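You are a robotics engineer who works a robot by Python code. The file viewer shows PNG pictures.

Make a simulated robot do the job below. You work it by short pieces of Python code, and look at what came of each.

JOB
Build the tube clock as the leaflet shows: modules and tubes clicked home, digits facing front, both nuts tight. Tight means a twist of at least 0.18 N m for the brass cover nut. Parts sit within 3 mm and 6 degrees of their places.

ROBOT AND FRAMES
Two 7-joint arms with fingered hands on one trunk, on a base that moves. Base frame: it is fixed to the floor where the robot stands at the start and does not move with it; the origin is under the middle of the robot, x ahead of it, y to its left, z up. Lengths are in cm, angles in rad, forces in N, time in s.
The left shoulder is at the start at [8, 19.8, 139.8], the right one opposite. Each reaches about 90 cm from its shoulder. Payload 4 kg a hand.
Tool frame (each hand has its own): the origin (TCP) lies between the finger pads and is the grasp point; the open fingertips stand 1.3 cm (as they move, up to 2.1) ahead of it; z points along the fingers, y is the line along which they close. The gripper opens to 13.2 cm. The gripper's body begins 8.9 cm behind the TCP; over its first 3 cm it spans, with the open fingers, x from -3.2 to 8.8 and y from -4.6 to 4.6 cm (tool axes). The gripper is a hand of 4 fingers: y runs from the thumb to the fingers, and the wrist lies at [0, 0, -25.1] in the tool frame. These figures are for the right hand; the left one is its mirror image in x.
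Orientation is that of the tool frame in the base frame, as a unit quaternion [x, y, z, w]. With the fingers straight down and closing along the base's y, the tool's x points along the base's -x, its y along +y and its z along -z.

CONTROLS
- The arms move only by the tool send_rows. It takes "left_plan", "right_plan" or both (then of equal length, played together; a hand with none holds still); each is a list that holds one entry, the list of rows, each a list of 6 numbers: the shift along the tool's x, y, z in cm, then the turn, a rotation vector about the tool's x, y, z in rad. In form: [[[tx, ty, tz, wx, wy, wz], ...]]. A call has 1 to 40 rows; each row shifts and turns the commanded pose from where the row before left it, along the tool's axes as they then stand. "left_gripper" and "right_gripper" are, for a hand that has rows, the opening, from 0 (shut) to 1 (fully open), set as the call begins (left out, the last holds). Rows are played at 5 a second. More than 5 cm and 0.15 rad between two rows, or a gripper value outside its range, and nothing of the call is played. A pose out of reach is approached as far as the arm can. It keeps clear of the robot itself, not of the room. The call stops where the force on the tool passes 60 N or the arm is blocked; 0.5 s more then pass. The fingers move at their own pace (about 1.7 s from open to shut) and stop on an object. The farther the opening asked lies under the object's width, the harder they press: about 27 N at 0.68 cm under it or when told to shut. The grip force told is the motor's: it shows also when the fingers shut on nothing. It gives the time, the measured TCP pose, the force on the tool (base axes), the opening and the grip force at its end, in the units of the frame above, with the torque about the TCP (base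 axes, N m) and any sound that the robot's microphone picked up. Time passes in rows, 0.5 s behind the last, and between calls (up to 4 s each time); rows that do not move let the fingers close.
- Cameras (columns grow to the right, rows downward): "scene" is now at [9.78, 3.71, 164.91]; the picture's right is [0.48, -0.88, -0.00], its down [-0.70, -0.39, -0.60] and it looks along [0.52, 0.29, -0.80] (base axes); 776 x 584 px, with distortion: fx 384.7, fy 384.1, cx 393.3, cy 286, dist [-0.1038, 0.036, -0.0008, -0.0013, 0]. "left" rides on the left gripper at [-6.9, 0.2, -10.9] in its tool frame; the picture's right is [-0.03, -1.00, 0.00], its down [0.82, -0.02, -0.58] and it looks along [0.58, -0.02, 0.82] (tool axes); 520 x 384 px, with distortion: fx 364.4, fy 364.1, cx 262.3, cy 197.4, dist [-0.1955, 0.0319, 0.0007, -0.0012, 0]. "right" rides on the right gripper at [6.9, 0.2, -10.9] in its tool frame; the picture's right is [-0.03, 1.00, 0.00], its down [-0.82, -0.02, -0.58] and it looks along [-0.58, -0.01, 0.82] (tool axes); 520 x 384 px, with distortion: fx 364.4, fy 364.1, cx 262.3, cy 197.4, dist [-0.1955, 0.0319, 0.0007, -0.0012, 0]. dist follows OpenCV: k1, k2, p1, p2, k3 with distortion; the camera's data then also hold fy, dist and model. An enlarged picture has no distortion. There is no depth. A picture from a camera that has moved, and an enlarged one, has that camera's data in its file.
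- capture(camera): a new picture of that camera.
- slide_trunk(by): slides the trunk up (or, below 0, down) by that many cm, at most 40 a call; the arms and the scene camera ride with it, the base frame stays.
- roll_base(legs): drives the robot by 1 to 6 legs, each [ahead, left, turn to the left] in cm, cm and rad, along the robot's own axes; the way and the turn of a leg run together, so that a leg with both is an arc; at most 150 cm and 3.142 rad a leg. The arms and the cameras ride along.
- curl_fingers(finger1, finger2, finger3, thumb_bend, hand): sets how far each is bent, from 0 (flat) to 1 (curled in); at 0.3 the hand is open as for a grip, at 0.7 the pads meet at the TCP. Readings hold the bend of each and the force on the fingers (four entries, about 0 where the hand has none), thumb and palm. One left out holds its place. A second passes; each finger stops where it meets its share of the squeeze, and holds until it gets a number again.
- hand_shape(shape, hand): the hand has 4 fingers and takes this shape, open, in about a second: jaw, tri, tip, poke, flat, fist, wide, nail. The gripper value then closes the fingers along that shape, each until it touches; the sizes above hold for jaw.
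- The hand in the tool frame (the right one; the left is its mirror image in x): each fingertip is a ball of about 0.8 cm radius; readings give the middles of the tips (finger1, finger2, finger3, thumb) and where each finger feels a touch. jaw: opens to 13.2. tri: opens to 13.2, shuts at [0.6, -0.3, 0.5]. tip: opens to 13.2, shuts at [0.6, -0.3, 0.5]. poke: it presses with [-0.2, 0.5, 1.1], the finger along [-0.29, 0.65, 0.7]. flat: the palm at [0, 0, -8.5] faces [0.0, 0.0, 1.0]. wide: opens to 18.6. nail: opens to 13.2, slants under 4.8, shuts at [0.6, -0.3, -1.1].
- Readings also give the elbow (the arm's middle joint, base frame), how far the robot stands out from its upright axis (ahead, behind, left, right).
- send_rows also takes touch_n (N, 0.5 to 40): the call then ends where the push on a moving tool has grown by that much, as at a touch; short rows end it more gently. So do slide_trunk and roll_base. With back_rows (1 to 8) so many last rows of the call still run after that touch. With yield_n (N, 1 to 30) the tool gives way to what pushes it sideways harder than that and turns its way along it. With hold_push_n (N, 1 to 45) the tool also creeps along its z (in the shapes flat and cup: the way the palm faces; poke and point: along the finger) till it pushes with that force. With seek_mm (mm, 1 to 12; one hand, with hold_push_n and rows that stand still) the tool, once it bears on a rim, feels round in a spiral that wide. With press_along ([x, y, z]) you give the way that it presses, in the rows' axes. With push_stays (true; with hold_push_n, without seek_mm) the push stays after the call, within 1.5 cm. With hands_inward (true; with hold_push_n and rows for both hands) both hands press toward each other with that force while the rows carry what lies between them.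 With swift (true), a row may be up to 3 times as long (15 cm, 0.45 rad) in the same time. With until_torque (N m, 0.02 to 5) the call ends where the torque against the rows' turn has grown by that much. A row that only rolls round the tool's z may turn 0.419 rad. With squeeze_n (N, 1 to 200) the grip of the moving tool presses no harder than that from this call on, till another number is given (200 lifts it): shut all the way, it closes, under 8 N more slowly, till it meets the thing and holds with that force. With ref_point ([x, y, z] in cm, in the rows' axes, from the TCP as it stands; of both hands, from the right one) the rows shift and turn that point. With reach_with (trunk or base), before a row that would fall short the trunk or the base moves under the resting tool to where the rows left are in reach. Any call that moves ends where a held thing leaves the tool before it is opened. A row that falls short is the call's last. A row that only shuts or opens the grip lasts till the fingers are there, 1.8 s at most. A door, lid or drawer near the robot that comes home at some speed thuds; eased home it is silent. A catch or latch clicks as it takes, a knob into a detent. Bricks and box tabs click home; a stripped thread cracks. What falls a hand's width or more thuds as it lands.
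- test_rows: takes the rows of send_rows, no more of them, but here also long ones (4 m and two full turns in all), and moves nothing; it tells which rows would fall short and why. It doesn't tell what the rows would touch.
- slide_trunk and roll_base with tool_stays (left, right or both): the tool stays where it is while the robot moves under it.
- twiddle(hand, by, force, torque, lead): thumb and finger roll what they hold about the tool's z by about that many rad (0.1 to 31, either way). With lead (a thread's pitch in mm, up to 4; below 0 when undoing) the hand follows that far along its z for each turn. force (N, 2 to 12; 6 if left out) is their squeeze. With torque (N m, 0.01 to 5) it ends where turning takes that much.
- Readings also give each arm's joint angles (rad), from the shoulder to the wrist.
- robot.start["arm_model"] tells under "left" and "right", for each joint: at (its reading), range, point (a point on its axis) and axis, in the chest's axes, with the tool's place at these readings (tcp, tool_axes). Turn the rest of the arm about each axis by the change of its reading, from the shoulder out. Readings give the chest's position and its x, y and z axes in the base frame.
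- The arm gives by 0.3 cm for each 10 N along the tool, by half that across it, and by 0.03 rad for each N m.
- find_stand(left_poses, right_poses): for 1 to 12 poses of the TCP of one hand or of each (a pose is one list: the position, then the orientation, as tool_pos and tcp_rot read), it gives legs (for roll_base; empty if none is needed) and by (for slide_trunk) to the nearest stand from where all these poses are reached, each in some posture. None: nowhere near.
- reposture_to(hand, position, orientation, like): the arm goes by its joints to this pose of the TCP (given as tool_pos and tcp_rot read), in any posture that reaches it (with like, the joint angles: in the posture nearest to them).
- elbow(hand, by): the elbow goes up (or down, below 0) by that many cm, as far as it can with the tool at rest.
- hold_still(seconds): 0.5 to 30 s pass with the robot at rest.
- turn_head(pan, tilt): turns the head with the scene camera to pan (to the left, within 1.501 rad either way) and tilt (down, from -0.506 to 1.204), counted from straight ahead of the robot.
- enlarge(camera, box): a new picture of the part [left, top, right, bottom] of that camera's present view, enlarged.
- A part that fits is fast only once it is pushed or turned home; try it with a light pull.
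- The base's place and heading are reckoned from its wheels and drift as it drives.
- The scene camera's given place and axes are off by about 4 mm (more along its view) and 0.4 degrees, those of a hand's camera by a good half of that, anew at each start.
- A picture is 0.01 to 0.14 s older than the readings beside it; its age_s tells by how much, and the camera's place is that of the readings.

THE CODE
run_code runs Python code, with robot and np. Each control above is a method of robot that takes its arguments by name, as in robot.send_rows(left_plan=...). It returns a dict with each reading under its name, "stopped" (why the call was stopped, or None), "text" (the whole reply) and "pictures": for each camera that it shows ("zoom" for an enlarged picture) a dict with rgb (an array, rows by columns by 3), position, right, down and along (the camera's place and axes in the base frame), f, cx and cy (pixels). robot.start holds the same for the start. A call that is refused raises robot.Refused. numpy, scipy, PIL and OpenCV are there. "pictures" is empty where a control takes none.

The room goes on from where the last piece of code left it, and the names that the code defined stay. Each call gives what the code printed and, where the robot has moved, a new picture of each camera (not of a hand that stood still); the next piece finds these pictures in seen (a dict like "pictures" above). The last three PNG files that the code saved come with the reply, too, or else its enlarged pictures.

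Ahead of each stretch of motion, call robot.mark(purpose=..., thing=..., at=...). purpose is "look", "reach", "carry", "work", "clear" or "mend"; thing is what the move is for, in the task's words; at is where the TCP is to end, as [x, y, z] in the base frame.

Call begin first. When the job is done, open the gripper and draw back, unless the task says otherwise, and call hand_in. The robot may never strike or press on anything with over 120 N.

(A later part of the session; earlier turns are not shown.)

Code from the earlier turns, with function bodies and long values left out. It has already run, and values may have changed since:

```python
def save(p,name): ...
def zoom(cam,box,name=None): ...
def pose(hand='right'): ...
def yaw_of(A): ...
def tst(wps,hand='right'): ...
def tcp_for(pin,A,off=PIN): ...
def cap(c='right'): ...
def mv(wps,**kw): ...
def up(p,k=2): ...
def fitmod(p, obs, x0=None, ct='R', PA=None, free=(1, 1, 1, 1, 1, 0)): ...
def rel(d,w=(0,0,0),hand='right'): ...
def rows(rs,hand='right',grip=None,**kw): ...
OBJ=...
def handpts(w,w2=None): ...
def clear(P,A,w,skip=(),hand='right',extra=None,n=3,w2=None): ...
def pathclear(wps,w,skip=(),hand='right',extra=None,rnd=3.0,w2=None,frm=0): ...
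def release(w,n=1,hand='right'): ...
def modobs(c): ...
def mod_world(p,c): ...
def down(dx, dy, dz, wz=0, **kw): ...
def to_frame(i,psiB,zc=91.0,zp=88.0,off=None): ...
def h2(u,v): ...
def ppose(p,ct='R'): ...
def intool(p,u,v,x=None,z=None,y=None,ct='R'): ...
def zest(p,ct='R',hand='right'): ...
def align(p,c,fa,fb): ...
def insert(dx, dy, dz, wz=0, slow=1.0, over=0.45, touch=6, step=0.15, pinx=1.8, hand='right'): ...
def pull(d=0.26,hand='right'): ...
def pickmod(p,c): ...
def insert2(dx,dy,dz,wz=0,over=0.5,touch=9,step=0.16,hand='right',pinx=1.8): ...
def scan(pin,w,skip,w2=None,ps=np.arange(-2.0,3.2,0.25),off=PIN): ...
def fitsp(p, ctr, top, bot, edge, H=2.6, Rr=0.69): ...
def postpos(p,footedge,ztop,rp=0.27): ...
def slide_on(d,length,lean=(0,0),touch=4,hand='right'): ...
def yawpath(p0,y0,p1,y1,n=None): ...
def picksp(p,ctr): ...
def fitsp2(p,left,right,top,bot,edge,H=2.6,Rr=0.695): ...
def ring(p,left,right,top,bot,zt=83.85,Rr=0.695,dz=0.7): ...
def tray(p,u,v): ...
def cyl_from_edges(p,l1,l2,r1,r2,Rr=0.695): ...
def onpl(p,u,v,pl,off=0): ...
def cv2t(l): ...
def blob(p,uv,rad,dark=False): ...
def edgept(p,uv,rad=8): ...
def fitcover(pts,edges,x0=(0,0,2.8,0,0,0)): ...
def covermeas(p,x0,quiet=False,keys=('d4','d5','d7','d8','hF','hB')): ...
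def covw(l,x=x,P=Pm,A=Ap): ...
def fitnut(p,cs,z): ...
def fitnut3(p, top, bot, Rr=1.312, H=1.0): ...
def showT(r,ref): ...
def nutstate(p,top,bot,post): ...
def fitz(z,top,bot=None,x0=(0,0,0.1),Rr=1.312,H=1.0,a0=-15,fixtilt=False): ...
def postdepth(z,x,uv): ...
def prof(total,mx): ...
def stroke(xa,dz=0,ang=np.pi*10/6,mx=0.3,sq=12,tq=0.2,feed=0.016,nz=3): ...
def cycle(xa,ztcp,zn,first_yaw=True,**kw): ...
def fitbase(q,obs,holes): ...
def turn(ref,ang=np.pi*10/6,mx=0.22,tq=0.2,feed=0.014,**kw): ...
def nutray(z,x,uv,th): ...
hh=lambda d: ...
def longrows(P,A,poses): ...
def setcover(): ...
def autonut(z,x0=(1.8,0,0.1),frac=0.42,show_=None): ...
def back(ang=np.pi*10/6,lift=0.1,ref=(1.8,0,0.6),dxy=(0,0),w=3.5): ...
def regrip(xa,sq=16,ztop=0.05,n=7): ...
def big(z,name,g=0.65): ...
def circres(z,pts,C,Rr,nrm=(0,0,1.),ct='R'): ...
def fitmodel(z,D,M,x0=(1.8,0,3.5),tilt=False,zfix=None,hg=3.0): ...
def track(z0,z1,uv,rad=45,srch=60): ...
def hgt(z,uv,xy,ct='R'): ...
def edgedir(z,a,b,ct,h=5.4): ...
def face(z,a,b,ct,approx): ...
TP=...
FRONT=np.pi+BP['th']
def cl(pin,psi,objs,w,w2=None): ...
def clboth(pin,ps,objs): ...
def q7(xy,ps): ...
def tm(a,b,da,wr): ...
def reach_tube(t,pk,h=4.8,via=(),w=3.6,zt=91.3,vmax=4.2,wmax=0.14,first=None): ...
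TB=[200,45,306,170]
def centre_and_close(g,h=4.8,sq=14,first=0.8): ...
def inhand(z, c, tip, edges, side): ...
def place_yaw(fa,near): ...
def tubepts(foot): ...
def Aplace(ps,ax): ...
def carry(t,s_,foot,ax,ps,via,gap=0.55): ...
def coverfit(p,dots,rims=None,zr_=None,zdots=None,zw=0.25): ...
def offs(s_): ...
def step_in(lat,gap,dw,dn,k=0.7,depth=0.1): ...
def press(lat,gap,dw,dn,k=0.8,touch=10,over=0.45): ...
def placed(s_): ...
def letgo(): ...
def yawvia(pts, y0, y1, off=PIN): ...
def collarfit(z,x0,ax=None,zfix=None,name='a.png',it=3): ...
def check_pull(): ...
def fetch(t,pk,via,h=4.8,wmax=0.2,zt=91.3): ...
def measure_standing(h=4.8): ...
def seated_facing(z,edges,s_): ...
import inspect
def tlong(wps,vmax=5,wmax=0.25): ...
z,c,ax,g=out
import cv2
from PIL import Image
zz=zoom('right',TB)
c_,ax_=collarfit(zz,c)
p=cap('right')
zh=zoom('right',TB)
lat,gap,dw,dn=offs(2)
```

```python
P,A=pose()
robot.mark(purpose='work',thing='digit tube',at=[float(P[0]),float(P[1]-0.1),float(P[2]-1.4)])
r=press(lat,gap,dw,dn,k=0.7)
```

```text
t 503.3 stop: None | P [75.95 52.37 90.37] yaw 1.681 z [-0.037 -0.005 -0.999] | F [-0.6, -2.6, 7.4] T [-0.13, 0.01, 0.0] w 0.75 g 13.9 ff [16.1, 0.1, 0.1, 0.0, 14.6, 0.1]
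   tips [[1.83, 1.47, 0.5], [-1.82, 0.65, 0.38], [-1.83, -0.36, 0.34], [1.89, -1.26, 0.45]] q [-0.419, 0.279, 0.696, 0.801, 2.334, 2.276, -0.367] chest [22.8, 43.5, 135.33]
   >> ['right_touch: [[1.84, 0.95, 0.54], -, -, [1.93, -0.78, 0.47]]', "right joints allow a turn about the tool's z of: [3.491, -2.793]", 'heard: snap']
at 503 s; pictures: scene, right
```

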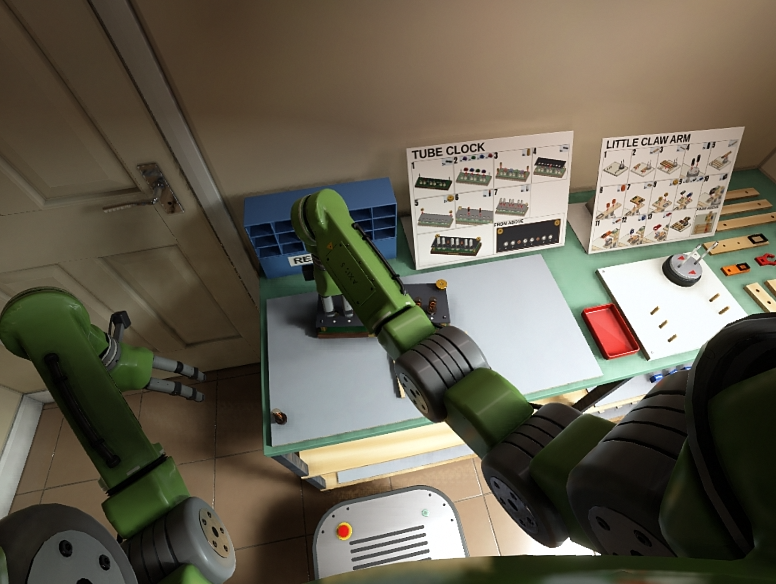

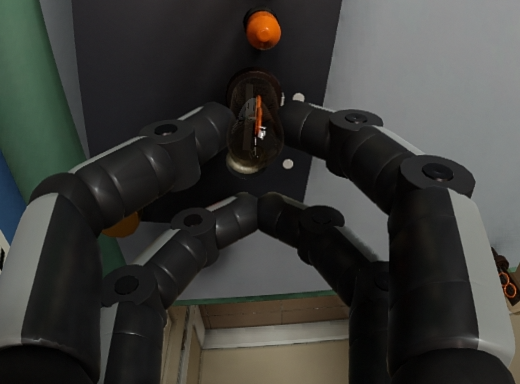

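```python
ok=check_pull(); print(ok)
placed(2)
P,A=pose(); y0=yaw_of(A)
dpsi=FRONT-(-0.38)-2*np.pi; print(dpsi)
for pk in (3.9,4.15,4.4):
    via=[(P+[0,0,2.9],y0)]+yawvia([([74.4,51.4,94.3],0.02),([68,56,93.8],0.35),([58,63,92.2],0.85)],y0,pk)
    pin=np.r_[TP['T1'],81.07+4.8]; zt=91.0
    wps=via+[(tcp_for([*TP['T1'],zt],pk),pk),(tcp_for(pin,pk),pk)]
    ps=pk+dpsi
    w2=wps+[(tcp_for([*TP['T1'],89.5],pk),pk)]+yawvia([([61,62,92.5],0.3),([69.5,56.5,94],0.78),([74,54.2,94.2],0.97),([76.04,53.87,93.6],1),([76.04,53.87,90],1)],pk,ps)
    print(pk,ps,tst(wps),tlong(w2))
```

```text
t 504.4 stop: None | P [75.93 52.42 90.53] yaw 1.681 z [-0.038 -0.001 -0.999] | F [-0.2, -0.9, -3.0] T [0.02, -0.01, -0.01] w 0.64 g 13.9 ff [13.4, 0.0, 0.1, 0.1, 12.5, 0.0]
   tips [[1.83, 1.47, 0.5], [-1.82, 0.65, 0.38], [-1.83, -0.36, 0.34], [1.89, -1.26, 0.45]] q [-0.417, 0.271, 0.709, 0.806, 2.33, 2.288, -0.375] chest [22.94, 43.59, 135.28]
   >> ['right_touch: [[1.73, 1.02, 0.52], -, -, [1.83, -0.7, 0.49]]', "right joints allow a turn about the tool's z of: [3.491, -2.793]"]
PULL [-0.79, -0.17, -2.71]
True
-2.781092653589793
3.9 1.1189073464102068 ('every row is in reach', 20) (24, 'every row is in reach\nright fingertips at the last pose, as now bent (base frame): [[74.7, 54.5, 90.1], [77.1, 57.3, 90.2], [78.0, 56.9, 90.2], [77.2, 53.2, 90.1]]')
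4.15 1.3689073464102073 ('every row is in reach', 22) (25, 'every row is in reach\nright fingertips at the last pose, as now bent (base frame): [[74.6, 54.2, 90.1], [76.2, 57.5, 90.2], [77.2, 57.3, 90.2], [77.3, 53.5, 90.1]]')
4.4 1.6189073464102073 ('every row is in reach', 24) (25, 'every row is in reach\nright fingertips at the last pose, as now bent (base frame): [[74.5, 53.8, 90.1], [75.3, 57.4, 90.2], [76.3, 57.5, 90.2], [77.3, 53.8, 90.1]]')
at 504 s; pictures: scene
```

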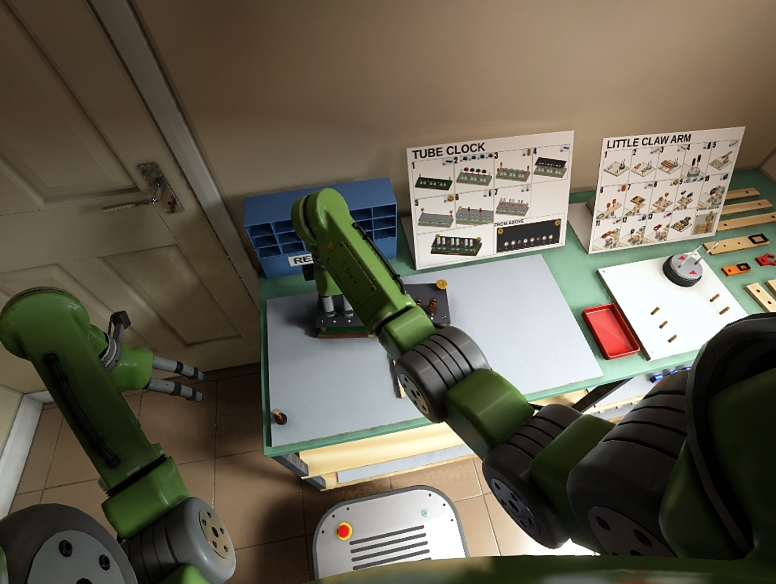

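```python
r=letgo()
P,A=pose(); y0=yaw_of(A); pk=4.15
via=yawvia([([74.6,51.4,94.7],0.02),([68,56,94.2],0.35),([58,63,92.4],0.85)],y0,pk)
out=fetch('T1',pk,via,h=4.8,wmax=0.2,zt=91.0)
if out is not None: big(out[0],'a.png',0.5)
```

```text
t 506.9 stop: None | P [75.93 52.46 93.47] yaw 1.681 z [-0.041 -0.004 -0.999] | F [-0.3, 0.7, 0.3] T [0.01, -0.01, -0.02] w 3.17 g 0.1 ff [0.0, 0.1, 0.0, 0.0, 0.0, 0.0]
   tips [[1.77, 2.4, 0.5], [-1.76, 2.35, 0.51], [-1.77, -2.39, 0.48], [1.88, -2.39, 0.51]] q [-0.417, 0.26, 0.798, 0.785, 2.255, 2.395, -0.449] chest [22.92, 43.6, 135.29]
   >> ["right joints allow a turn about the tool's z of: [3.665, -2.793]"]
[(0.75, 'T1'), (1.41, 'tube2'), (1.47, 'tip2'), (4.73, 'lamp3')] ('every row is in reach', 21)
17 every row is in reach
right fingertips at the last pose, as now bent (base frame): [[56.6, 63.3, 85.9], [54.6, 60.3, 85.9], [50.6, 62.8, 85.9], [52.6, 66.0, 85.9]]
t 510.6 stop: None | P [53.59 63.21 86.38] yaw -2.140 z [ 0.001  0.003 -1.   ] | F [0.0, 0.3, 0.0] T [0.01, -0.01, 0.01] w 3.57 g 0.0 ff [0.0, 0.1, 0.1, 0.0, 0.0, 0.1]
   tips [[1.79, 2.61, 0.48], [-1.82, 2.6, 0.45], [-1.81, -2.57, 0.5], [1.86, -2.56, 0.47]] q [-0.939, -0.206, 1.131, 0.763, 2.44, 2.075, -2.19] chest [22.79, 43.64, 135.4]
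   >> ["right joints allow a turn about the tool's z of: [5.411, -0.873]"]
collar top [1.654 0.002 3.326] med res px 0.14
collar top [1.65  0.002 3.336] med res px 0.14
grip pt [ 1.652 -0.007  0.576]
at 511 s; pictures: scene, right, a.png
```

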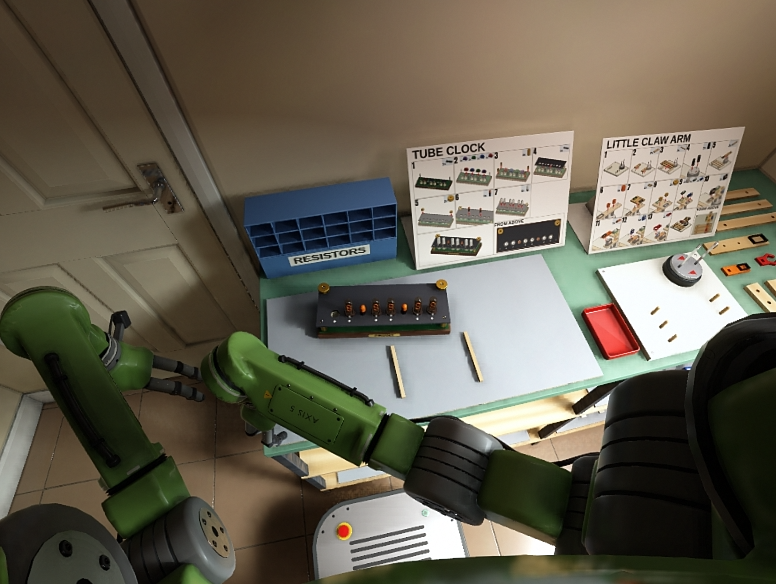

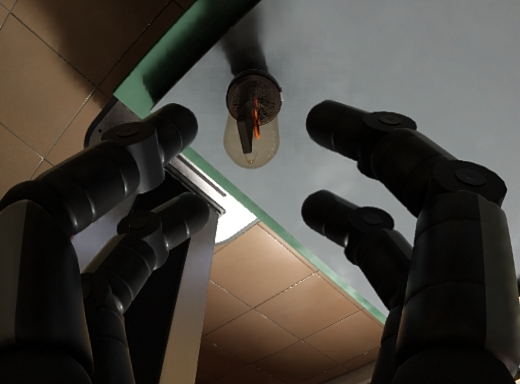

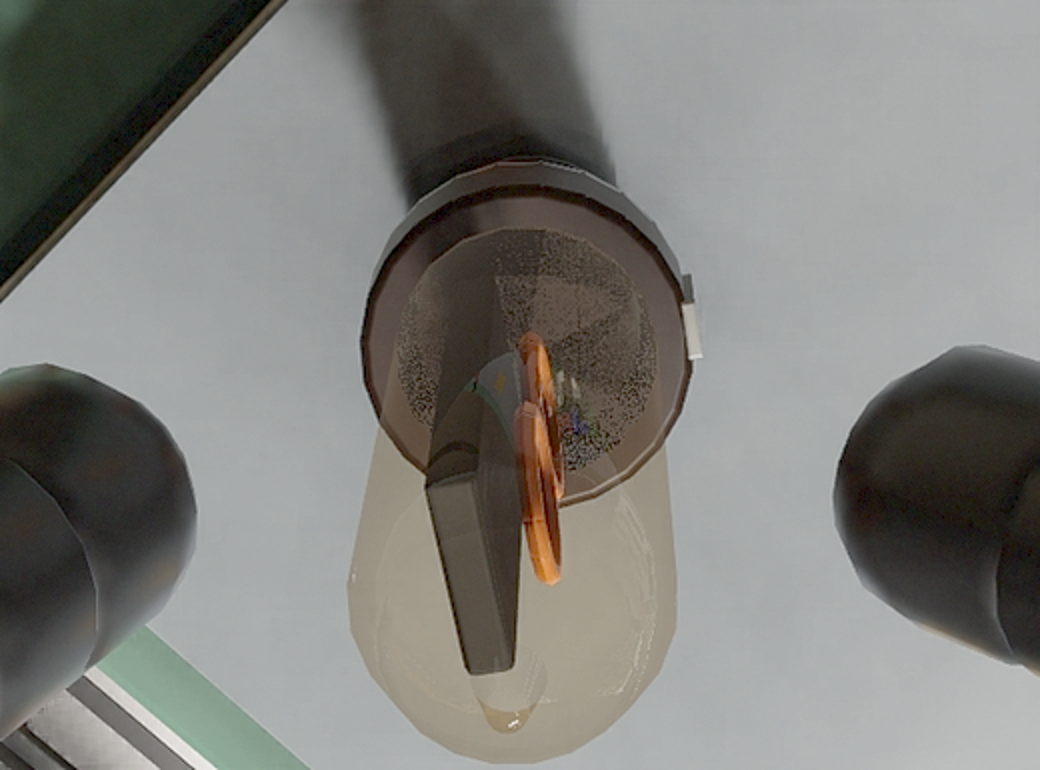

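```python
out=centre_and_close(out[3],h=4.8,first=0.7)
if out is not None:
    big(out[0],'a.png',0.5); z,c,ax,g=out
    im=cv2.resize(z['rgb'],None,fx=2,fy=2,interpolation=cv2.INTER_CUBIC)
    cr=im[400:760,400:640].astype(float); cr=(np.clip(cr/170,0,1)**0.7*255).astype(np.uint8)
    Image.fromarray(cv2.resize(cr,None,fx=3,fy=3,interpolation=cv2.INTER_CUBIC)).save('b.png')
```

```text
t 511.3 stop: None | P [53.51 63.02 86.52] yaw -2.140 z [ 0.003  0.004 -1.   ] | F [0.4, -0.5, -0.6] T [0.01, 0.0, 0.0] w 2.88 g 3.9 ff [0.0, 0.1, 0.0, 0.0, 0.0, 0.1]
   tips [[1.79, 2.15, 0.52], [-1.84, 2.13, 0.35], [-1.83, -2.05, 0.51], [1.76, -2.11, 0.47]] q [-0.939, -0.216, 1.133, 0.77, 2.44, 2.073, -2.19] chest [22.78, 43.63, 135.4]
   >> ["right joints allow a turn about the tool's z of: [5.411, -0.873]"]
collar top [ 1.791 -0.018  3.309] med res px 0.20
collar top [ 1.798 -0.016  3.293] med res px 0.13
grip pt [ 1.803 -0.016  0.533]
t 513.0 stop: None | P [53.49 63.01 86.52] yaw -2.140 z [ 0.003  0.004 -1.   ] | F [-0.3, -0.1, 0.3] T [-0.02, 0.0, 0.0] w 0.73 g 6.4 ff [1.5, 0.1, 0.0, 0.0, 1.5, 0.0]
   tips [[1.79, 1.6, 0.52], [-1.84, 0.67, 0.54], [-1.75, -0.62, 0.56], [1.9, -1.53, 0.49]] q [-0.939, -0.216, 1.134, 0.77, 2.44, 2.075, -2.19] chest [22.77, 43.63, 135.4]
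   >> ['right_touch: [[1.88, 0.93, 0.45], -, -, [1.8, -0.73, 0.54]]', "right joints allow a turn about the tool's z of: [5.411, -0.873]"]
t 513.7 stop: None | P [53.49 63.01 86.51] yaw -2.140 z [ 0.001  0.003 -1.   ] | F [0.1, 0.7, -1.5] T [0.0, 0.02, -0.03] w 0.9 g 13.7 ff [11.6, 0.0, 0.0, 0.0, 11.6, 0.0]
   tips [[1.82, 1.51, 0.5], [-1.74, 0.64, 0.53], [-1.82, -0.41, 0.47], [1.87, -1.29, 0.44]] q [-0.939, -0.215, 1.133, 0.77, 2.44, 2.075, -2.19] chest [22.77, 43.63, 135.4]
   >> ['right_touch: [[1.88, 0.92, 0.36], -, -, [1.76, -0.75, 0.49]]', "right joints allow a turn about the tool's z of: [5.411, -0.873]"]
collar top [1.81  0.014 3.197] med res px 0.25
collar top [1.82  0.014 3.171] med res px 0.18
grip pt [1.823 0.014 0.411]
at 514 s; pictures: scene, right, a.png, b.png
```

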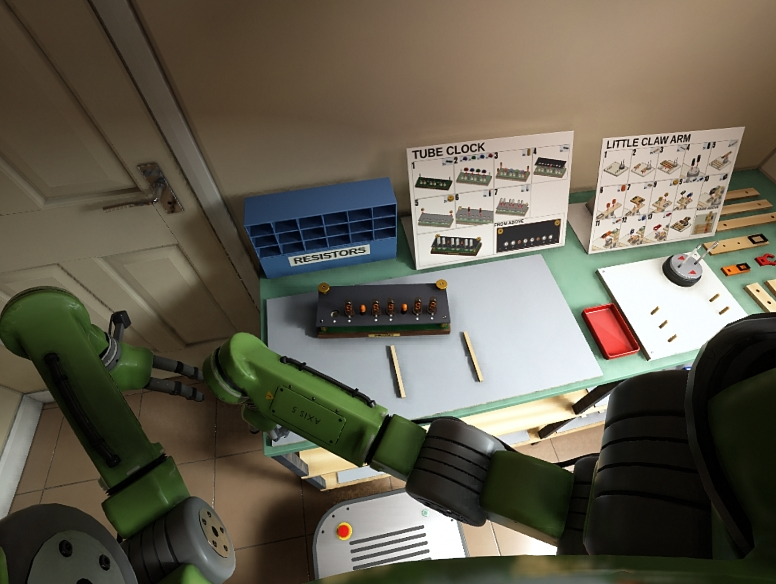

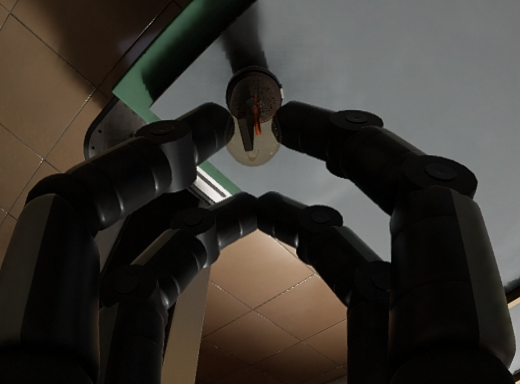

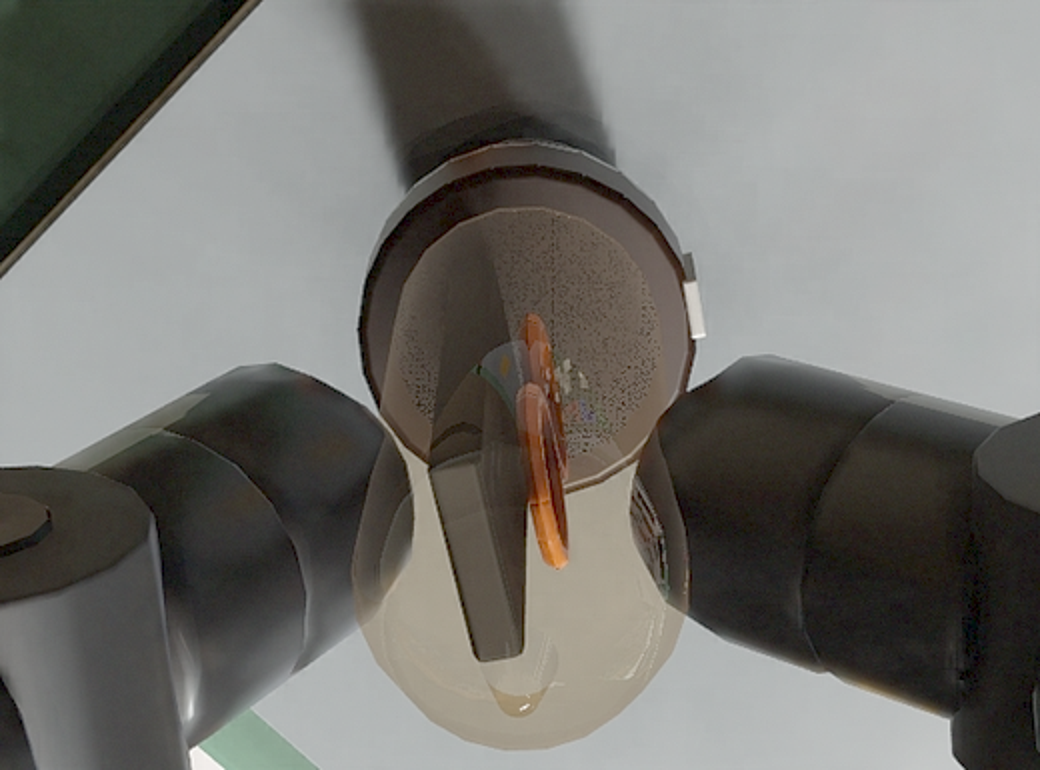

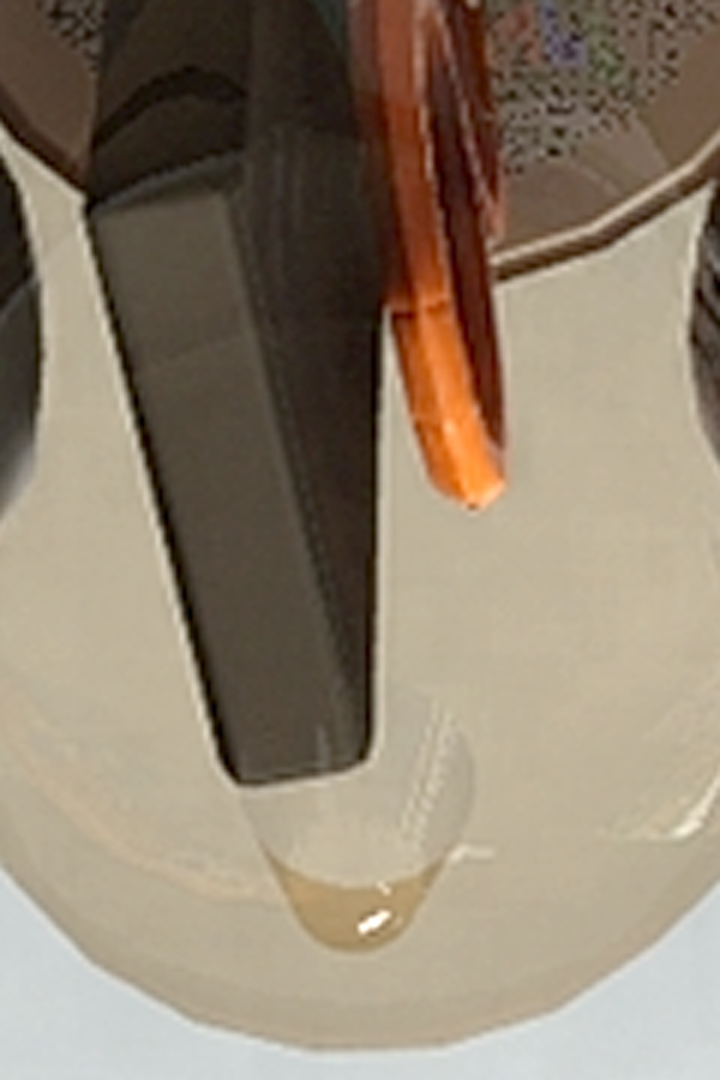

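```python
foot,ax,fa=inhand(z,c,(519,705),[((429.3,471.7),(474,653.3)),((474,465),(517.3,648.3))],(0,1,0))
ps=place_yaw(fa,1.37); print(ps)
P,A=pose(); y0=yaw_of(A)%(2*np.pi); print(y0)
via=[(P+[0.3,-0.1,3.5],y0)]+yawvia([([61.5,61.5,87.0],0.35),([69.5,56.5,89.0],0.78),([73.5,54.4,89.3],0.97)],y0,ps,off=foot)
wps,pc_=carry('T1',1,foot,ax,ps,via)
```

```text
axis [-0.001  0.013 -1.   ] foot [ 1.821 -0.013  5.211] grip [1.818 0.049 0.5  ] facing in tool [1.41  1.407] edge len 1.13
1.3891916041107968
4.14315988758021
[(0.55, 'cov-1_10'), (0.55, 'cov-1_12'), (0.55, 'cov2_10'), (1.05, 'tube2')] ('every row is in reach', 23)
at 514 s; pictures: scene
```

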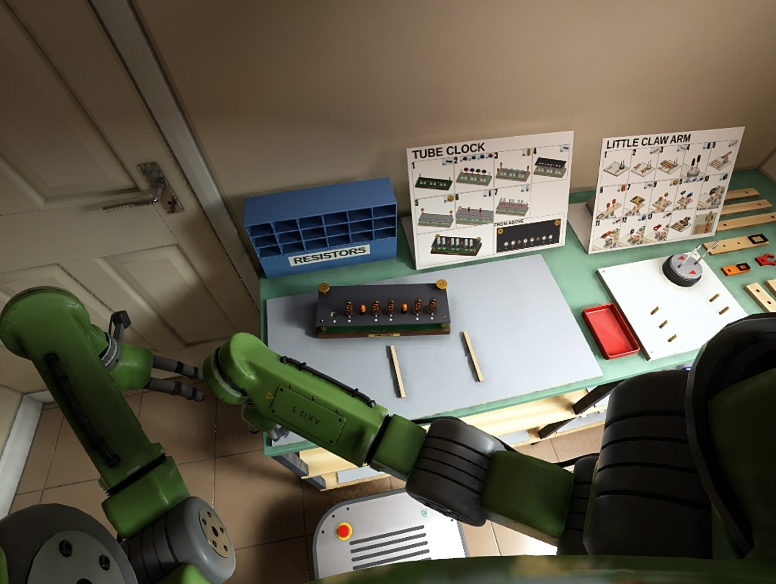

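```python
del OBJ['T1']
wps=wps[:-2]+[(w_[0]+np.array([-0.04,0.1,0]),w_[1]) for w_ in wps[-2:]]
robot.mark(purpose='carry',thing='digit tube',at=[float(v) for v in wps[-1][0]])
r=mv(wps,vmax=3.5,rnd=2.0)
p=cap('right'); save(up(p),'b.png'); zh=zoom('right',TB); big(zh,'a.png',0.5)
```

```text
t 518.8 stop: None | P [76.26 55.97 92.43] yaw 1.392 z [-0.016 -0.    -1.   ] | F [0.7, 0.0, -0.8] T [0.02, 0.01, 0.0] w 0.9 g 13.9 ff [11.7, 0.0, 0.1, 0.0, 11.5, 0.0]
   tips [[1.82, 1.51, 0.5], [-1.74, 0.64, 0.53], [-1.82, -0.41, 0.47], [1.87, -1.29, 0.44]] q [-0.473, 0.377, 0.632, 0.801, 2.313, 2.295, -0.037] chest [23.11, 43.55, 135.55]
   >> ['right_touch: [[1.93, 0.88, 0.4], -, -, [2.0, -0.81, 0.52]]', "right joints allow a turn about the tool's z of: [3.142, -3.142]"]
at 519 s; pictures: scene, right, b.png, a.png
```

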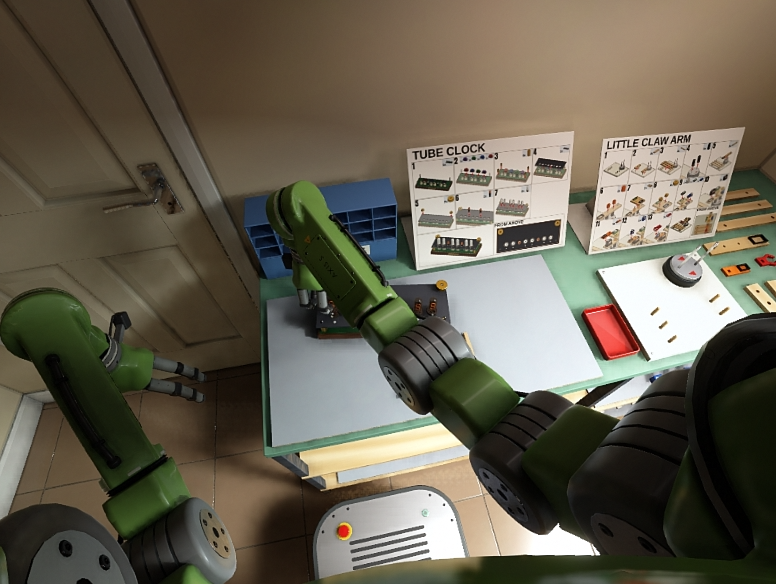

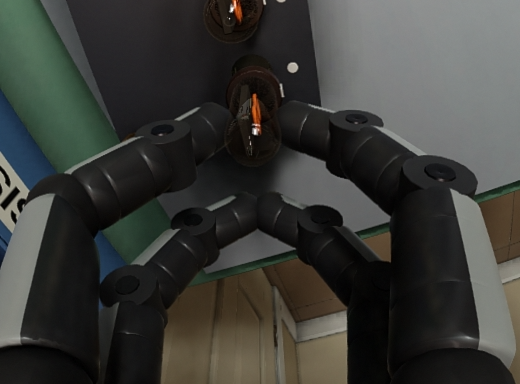

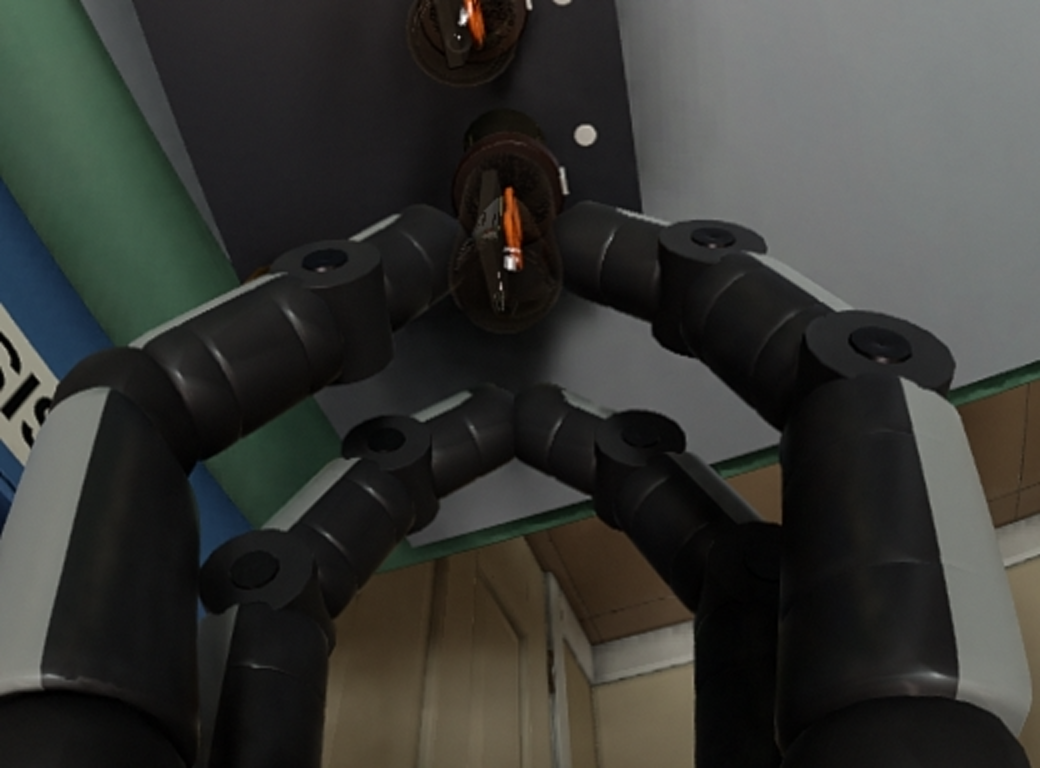

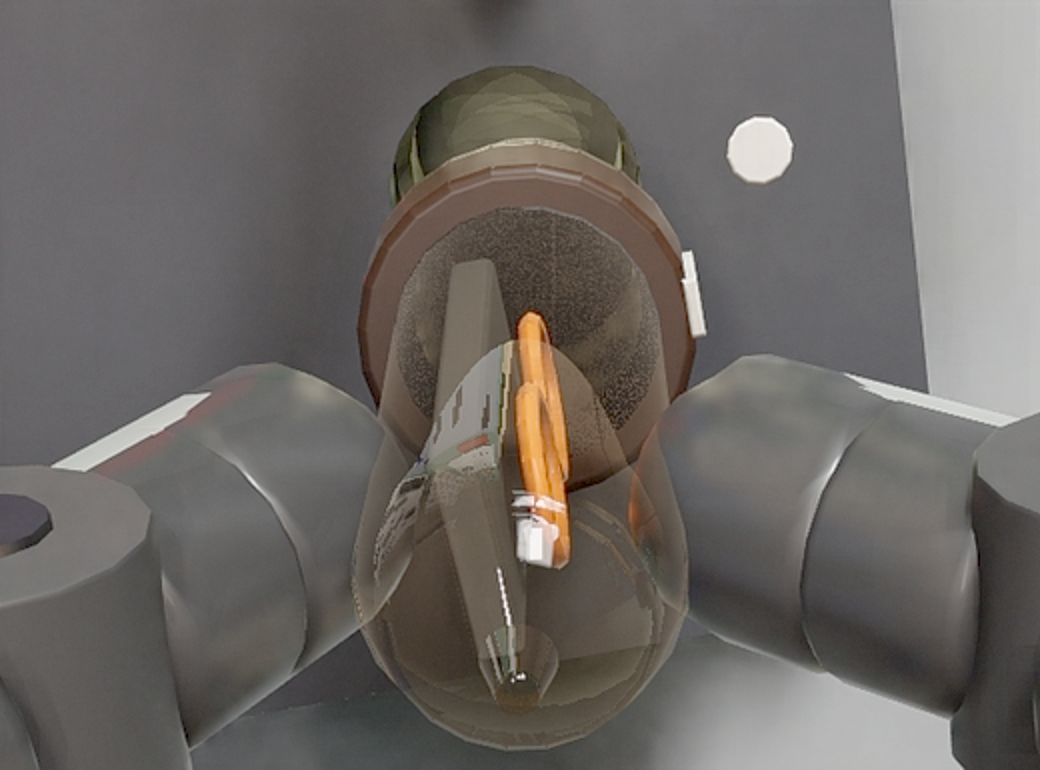

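```python
H,front,xc=coverfit(p,{1:(585,135),2:(561,-6)},{1:[(515,66),(480,70),(440,93),(410,128),(393,170),(555,73),(598,100),(625,135),(639,178)]},zh); lat,gap,dw,dn=offs(1)
```

```text
cover [75.804 43.348 -0.02  86.574  0.99 ] rms 0.030 z by zest 86.47
lateral [ 0.096 -0.083 -0.001] gap 0.85 turn needed 0.004
at 519 s; pictures: none, as the robot has not moved
```

```python
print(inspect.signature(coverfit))
im=p['rgb'][0:16,266:298]; Image.fromarray(cv2.resize(im,None,fx=24,fy=24,interpolation=cv2.INTER_CUBIC)).save('b.png')
for yy in (-6,-5,-4,-3,-7,-8):
  for xx in (561,563):
    print(xx,yy,end=' '); H,front,xc=coverfit(p,{1:(585,135),2:(xx,yy)},{1:[(515,66),(480,70),(440,93),(410,128),(393,170),(555,73),(598,100),(625,135),(639,178)]},zh); lat,gap,dw,dn=offs(1)
```

```text
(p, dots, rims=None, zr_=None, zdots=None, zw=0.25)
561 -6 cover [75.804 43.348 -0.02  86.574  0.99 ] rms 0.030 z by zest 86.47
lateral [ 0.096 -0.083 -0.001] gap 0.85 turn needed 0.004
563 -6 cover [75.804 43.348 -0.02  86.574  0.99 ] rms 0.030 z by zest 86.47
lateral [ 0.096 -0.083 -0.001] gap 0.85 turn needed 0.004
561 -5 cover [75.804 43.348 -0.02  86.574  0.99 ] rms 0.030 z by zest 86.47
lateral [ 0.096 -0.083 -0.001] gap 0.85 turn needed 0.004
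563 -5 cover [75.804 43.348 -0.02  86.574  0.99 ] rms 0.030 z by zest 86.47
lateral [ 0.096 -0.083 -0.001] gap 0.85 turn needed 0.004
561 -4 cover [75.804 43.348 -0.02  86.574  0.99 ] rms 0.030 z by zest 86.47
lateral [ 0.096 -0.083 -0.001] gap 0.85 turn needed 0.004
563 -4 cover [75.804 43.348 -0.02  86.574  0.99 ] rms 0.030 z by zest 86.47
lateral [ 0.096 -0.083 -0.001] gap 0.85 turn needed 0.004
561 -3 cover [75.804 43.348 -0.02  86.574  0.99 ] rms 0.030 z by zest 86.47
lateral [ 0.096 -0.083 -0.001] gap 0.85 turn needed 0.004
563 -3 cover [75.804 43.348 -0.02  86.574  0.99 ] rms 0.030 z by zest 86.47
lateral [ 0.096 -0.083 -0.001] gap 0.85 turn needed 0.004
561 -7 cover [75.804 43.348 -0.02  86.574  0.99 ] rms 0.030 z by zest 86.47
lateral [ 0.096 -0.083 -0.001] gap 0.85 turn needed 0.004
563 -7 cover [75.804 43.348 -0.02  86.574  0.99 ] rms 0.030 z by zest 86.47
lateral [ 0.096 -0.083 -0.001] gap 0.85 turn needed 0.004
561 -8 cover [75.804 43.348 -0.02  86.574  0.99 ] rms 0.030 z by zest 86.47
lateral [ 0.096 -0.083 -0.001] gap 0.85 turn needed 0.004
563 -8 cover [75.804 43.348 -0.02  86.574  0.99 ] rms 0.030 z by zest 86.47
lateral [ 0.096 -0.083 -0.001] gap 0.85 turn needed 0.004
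at 519 s; pictures: b.png
```

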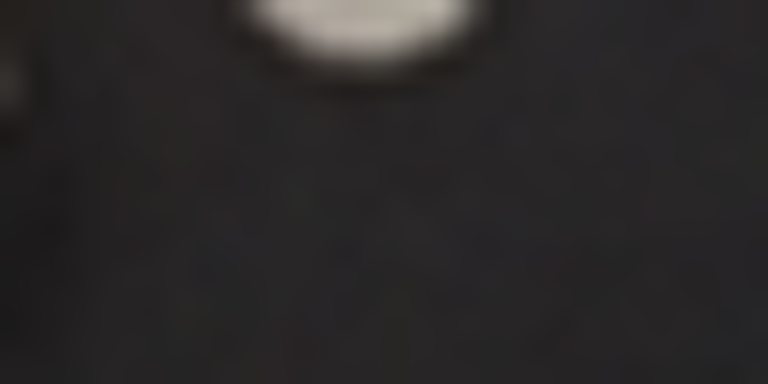

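```python
H,front,xc=coverfit(p,{1:(585,135)},{1:[(515,66),(480,70),(440,93),(410,128),(393,170),(555,73),(598,100),(625,135),(639,178)]},zh); lat,gap,dw,dn=offs(1)
```

```text
cover [75.794 43.247 -0.019 86.762  0.956] rms 0.005 z by zest 86.66
lateral [ 0.199 -0.088 -0.001] gap 0.66 turn needed 0.003
at 519 s; pictures: none, as the robot has not moved
```

```python
r=step_in(lat,gap,dw,dn,k=0.7,depth=0.05)
p=cap('right'); save(up(p),'b.png'); zh=zoom('right',TB); big(zh,'a.png',0.5)
```

```text
t 519.7 stop: None | P [76.34 55.85 91.72] yaw 1.394 z [-0.013 -0.    -1.   ] | F [0.6, 0.5, 0.0] T [0.02, 0.02, 0.03] w 0.9 g 14.0 ff [11.7, 0.0, 0.0, 0.0, 11.6, 0.1]
   tips [[1.82, 1.51, 0.5], [-1.74, 0.64, 0.53], [-1.82, -0.41, 0.47], [1.87, -1.29, 0.44]] q [-0.471, 0.38, 0.609, 0.803, 2.33, 2.267, -0.021] chest [23.11, 43.54, 135.55]
   >> ['right_touch: [[1.91, 0.88, 0.33], -, -, [1.83, -0.81, 0.54]]', "right joints allow a turn about the tool's z of: [3.142, -3.142]"]
at 520 s; pictures: scene, right, b.png, a.png
```

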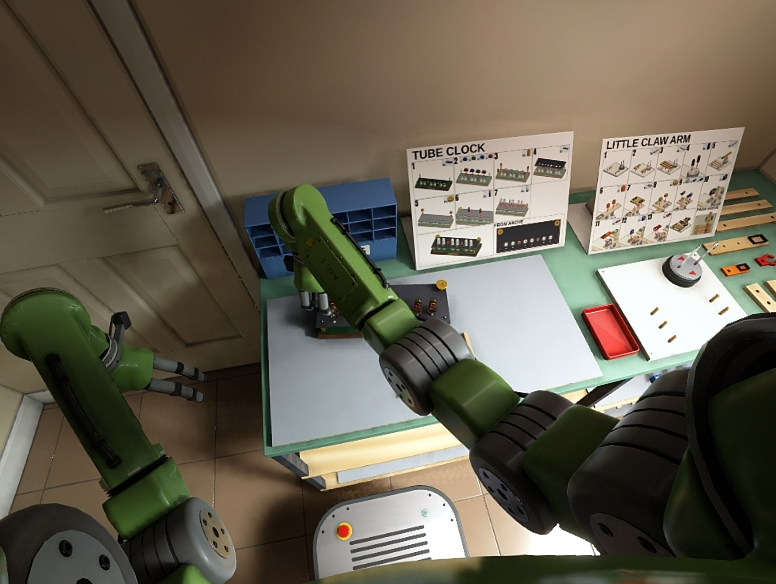

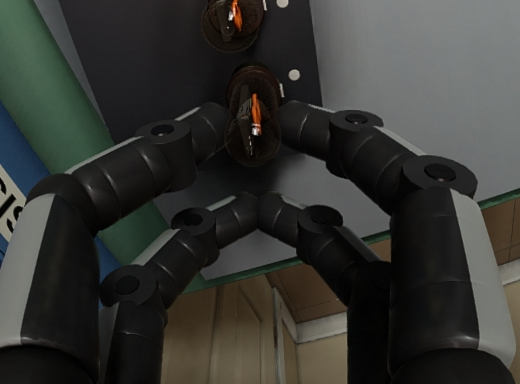

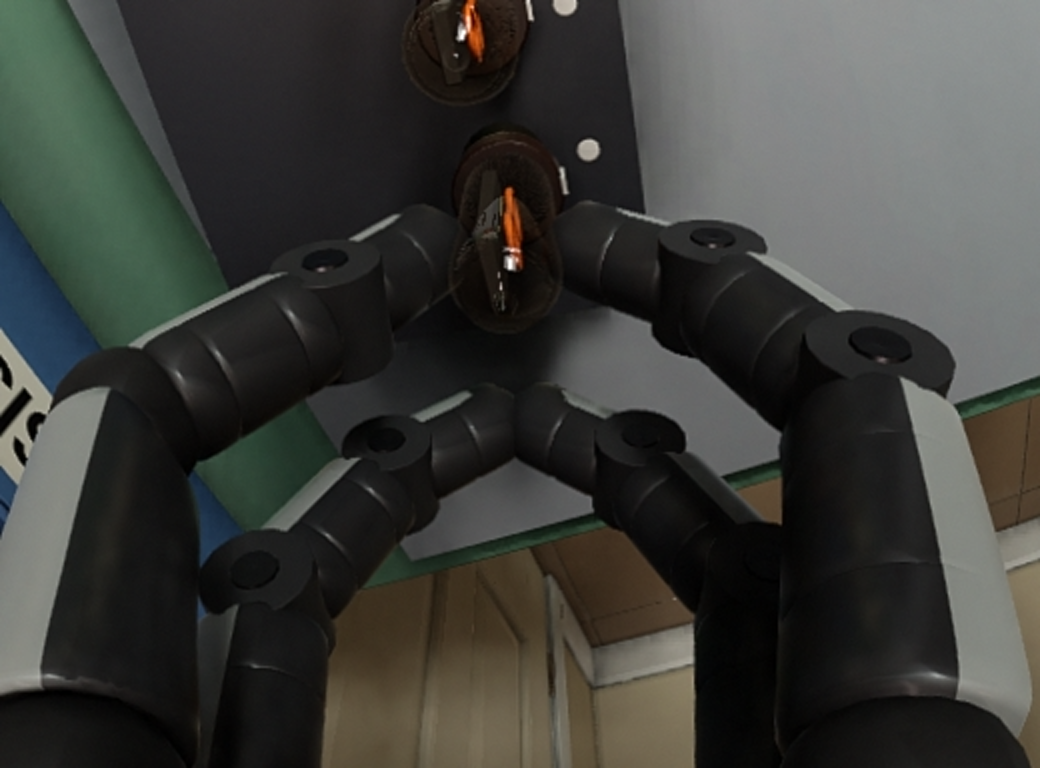

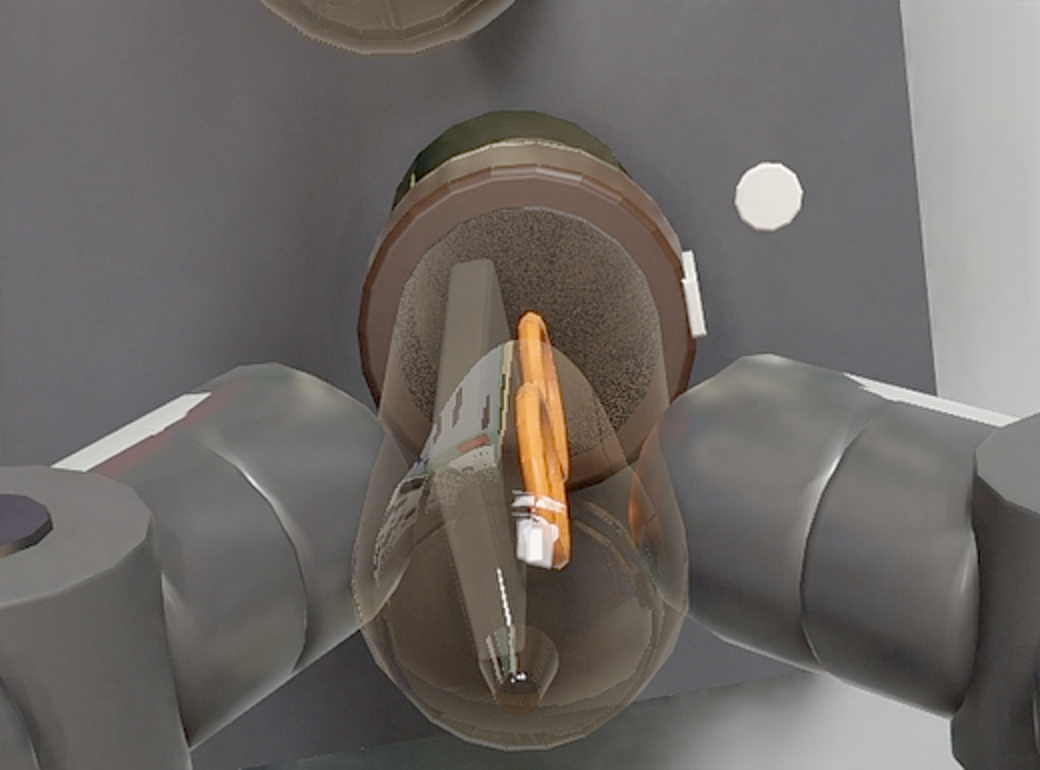

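```python
H,front,xc=coverfit(p,{1:(588,150)},{1:[(520,110),(485,114),(445,132),(412,163),(393,205),(555,116),(590,133),(620,160)]},zh); lat,gap,dw,dn=offs(1)
```

```text
cover [75.817 43.356 -0.019 86.619  0.958] rms 0.005 z by zest 86.65
lateral [ 0.085 -0.077 -0.001] gap -0.16 turn needed 0.005
at 520 s; pictures: none, as the robot has not moved
```

```python
P,A=pose()
robot.mark(purpose='work',thing='digit tube',at=[float(P[0]+0.05),float(P[1]-0.1),float(P[2]-1.4)])
r=press(lat,gap,dw,dn,k=0.8,over=0.5)
```

```text
t 523.3 stop: stopped in row 14 (right hand): the force on the tool changed by as much as was asked; the commanded pose now lies on the row's line, as far along as the tool got | P [76.53 55.75 90.38] yaw 1.384 z [-0.013 -0.003 -1.   ] | F [-0.8, -1.6, 1.8] T [-0.08, -0.03, 0.02] w 0.91 g 14.0 ff [13.5, 0.1, 0.0, 0.1, 13.3, 0.0]
   tips [[1.81, 1.41, 0.42], [-1.74, 0.64, 0.53], [-1.82, -0.41, 0.47], [1.87, -1.29, 0.44]] q [-0.469, 0.394, 0.565, 0.801, 2.358, 2.218, 0.016] chest [22.87, 43.48, 135.47]
   >> ['right_touch: [[1.95, 0.85, 0.39], -, -, [1.89, -0.79, 0.43]]', "right joints allow a turn about the tool's z of: [2.967, -3.142]", 'heard: snap', "stopped in row 14 (right hand): the force on the tool changed by as much as was asked; the commanded pose now lies on the row's line, as far along as the tool got"]
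at 523 s; pictures: scene, right
```

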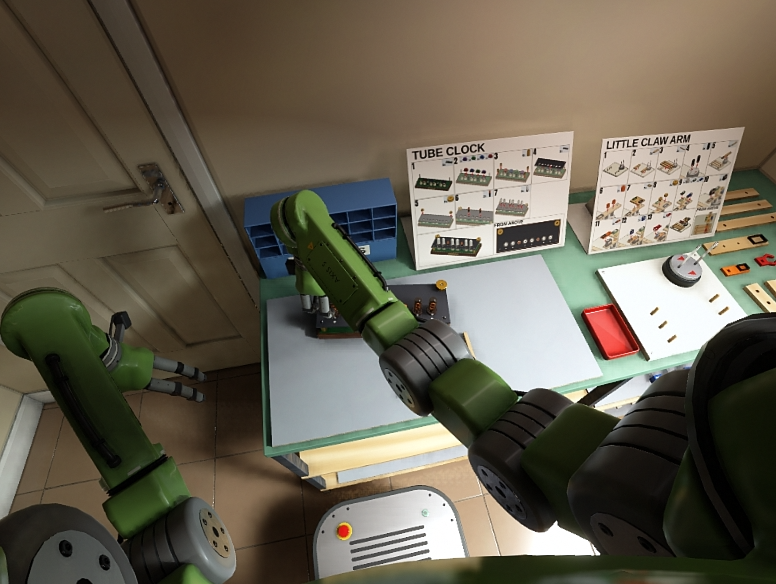

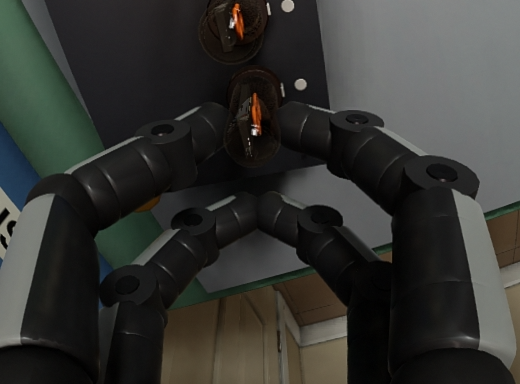

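```python
r=pull(0.36)
placed(1)
P,A=pose(); y0=yaw_of(A)
ret=[(P+[-1.2,0,5.6],y0),([68.5,47,97],1.3),([66,22,96],1.15)]
print(tst([(P+[0,0,2.9],y0)]+ret))
zs1=zoom('right',[180,0,330,170]); big(zs1,'a.png',0.5)
```

```text
t 524.3 stop: None | P [76.56 55.58 90.43] yaw 1.384 z [-0.016  0.    -1.   ] | F [-1.9, -1.5, -4.4] T [0.05, -0.02, -0.01] w 0.89 g 13.6 ff [12.7, 0.0, 0.0, 0.0, 10.7, 0.0]
   tips [[1.8, 1.42, 0.47], [-1.74, 0.64, 0.53], [-1.82, -0.41, 0.47], [1.88, -1.3, 0.5]] q [-0.468, 0.387, 0.572, 0.806, 2.358, 2.225, 0.012] chest [23.01, 43.6, 135.52]
   >> ['right_touch: [[1.9, 0.89, 0.33], -, -, [1.98, -0.76, 0.51]]', "right joints allow a turn about the tool's z of: [2.967, -3.142]"]
PULL [-1.67, -0.54, -4.04]
('every row is in reach', 12)
at 524 s; pictures: scene, a.png
```

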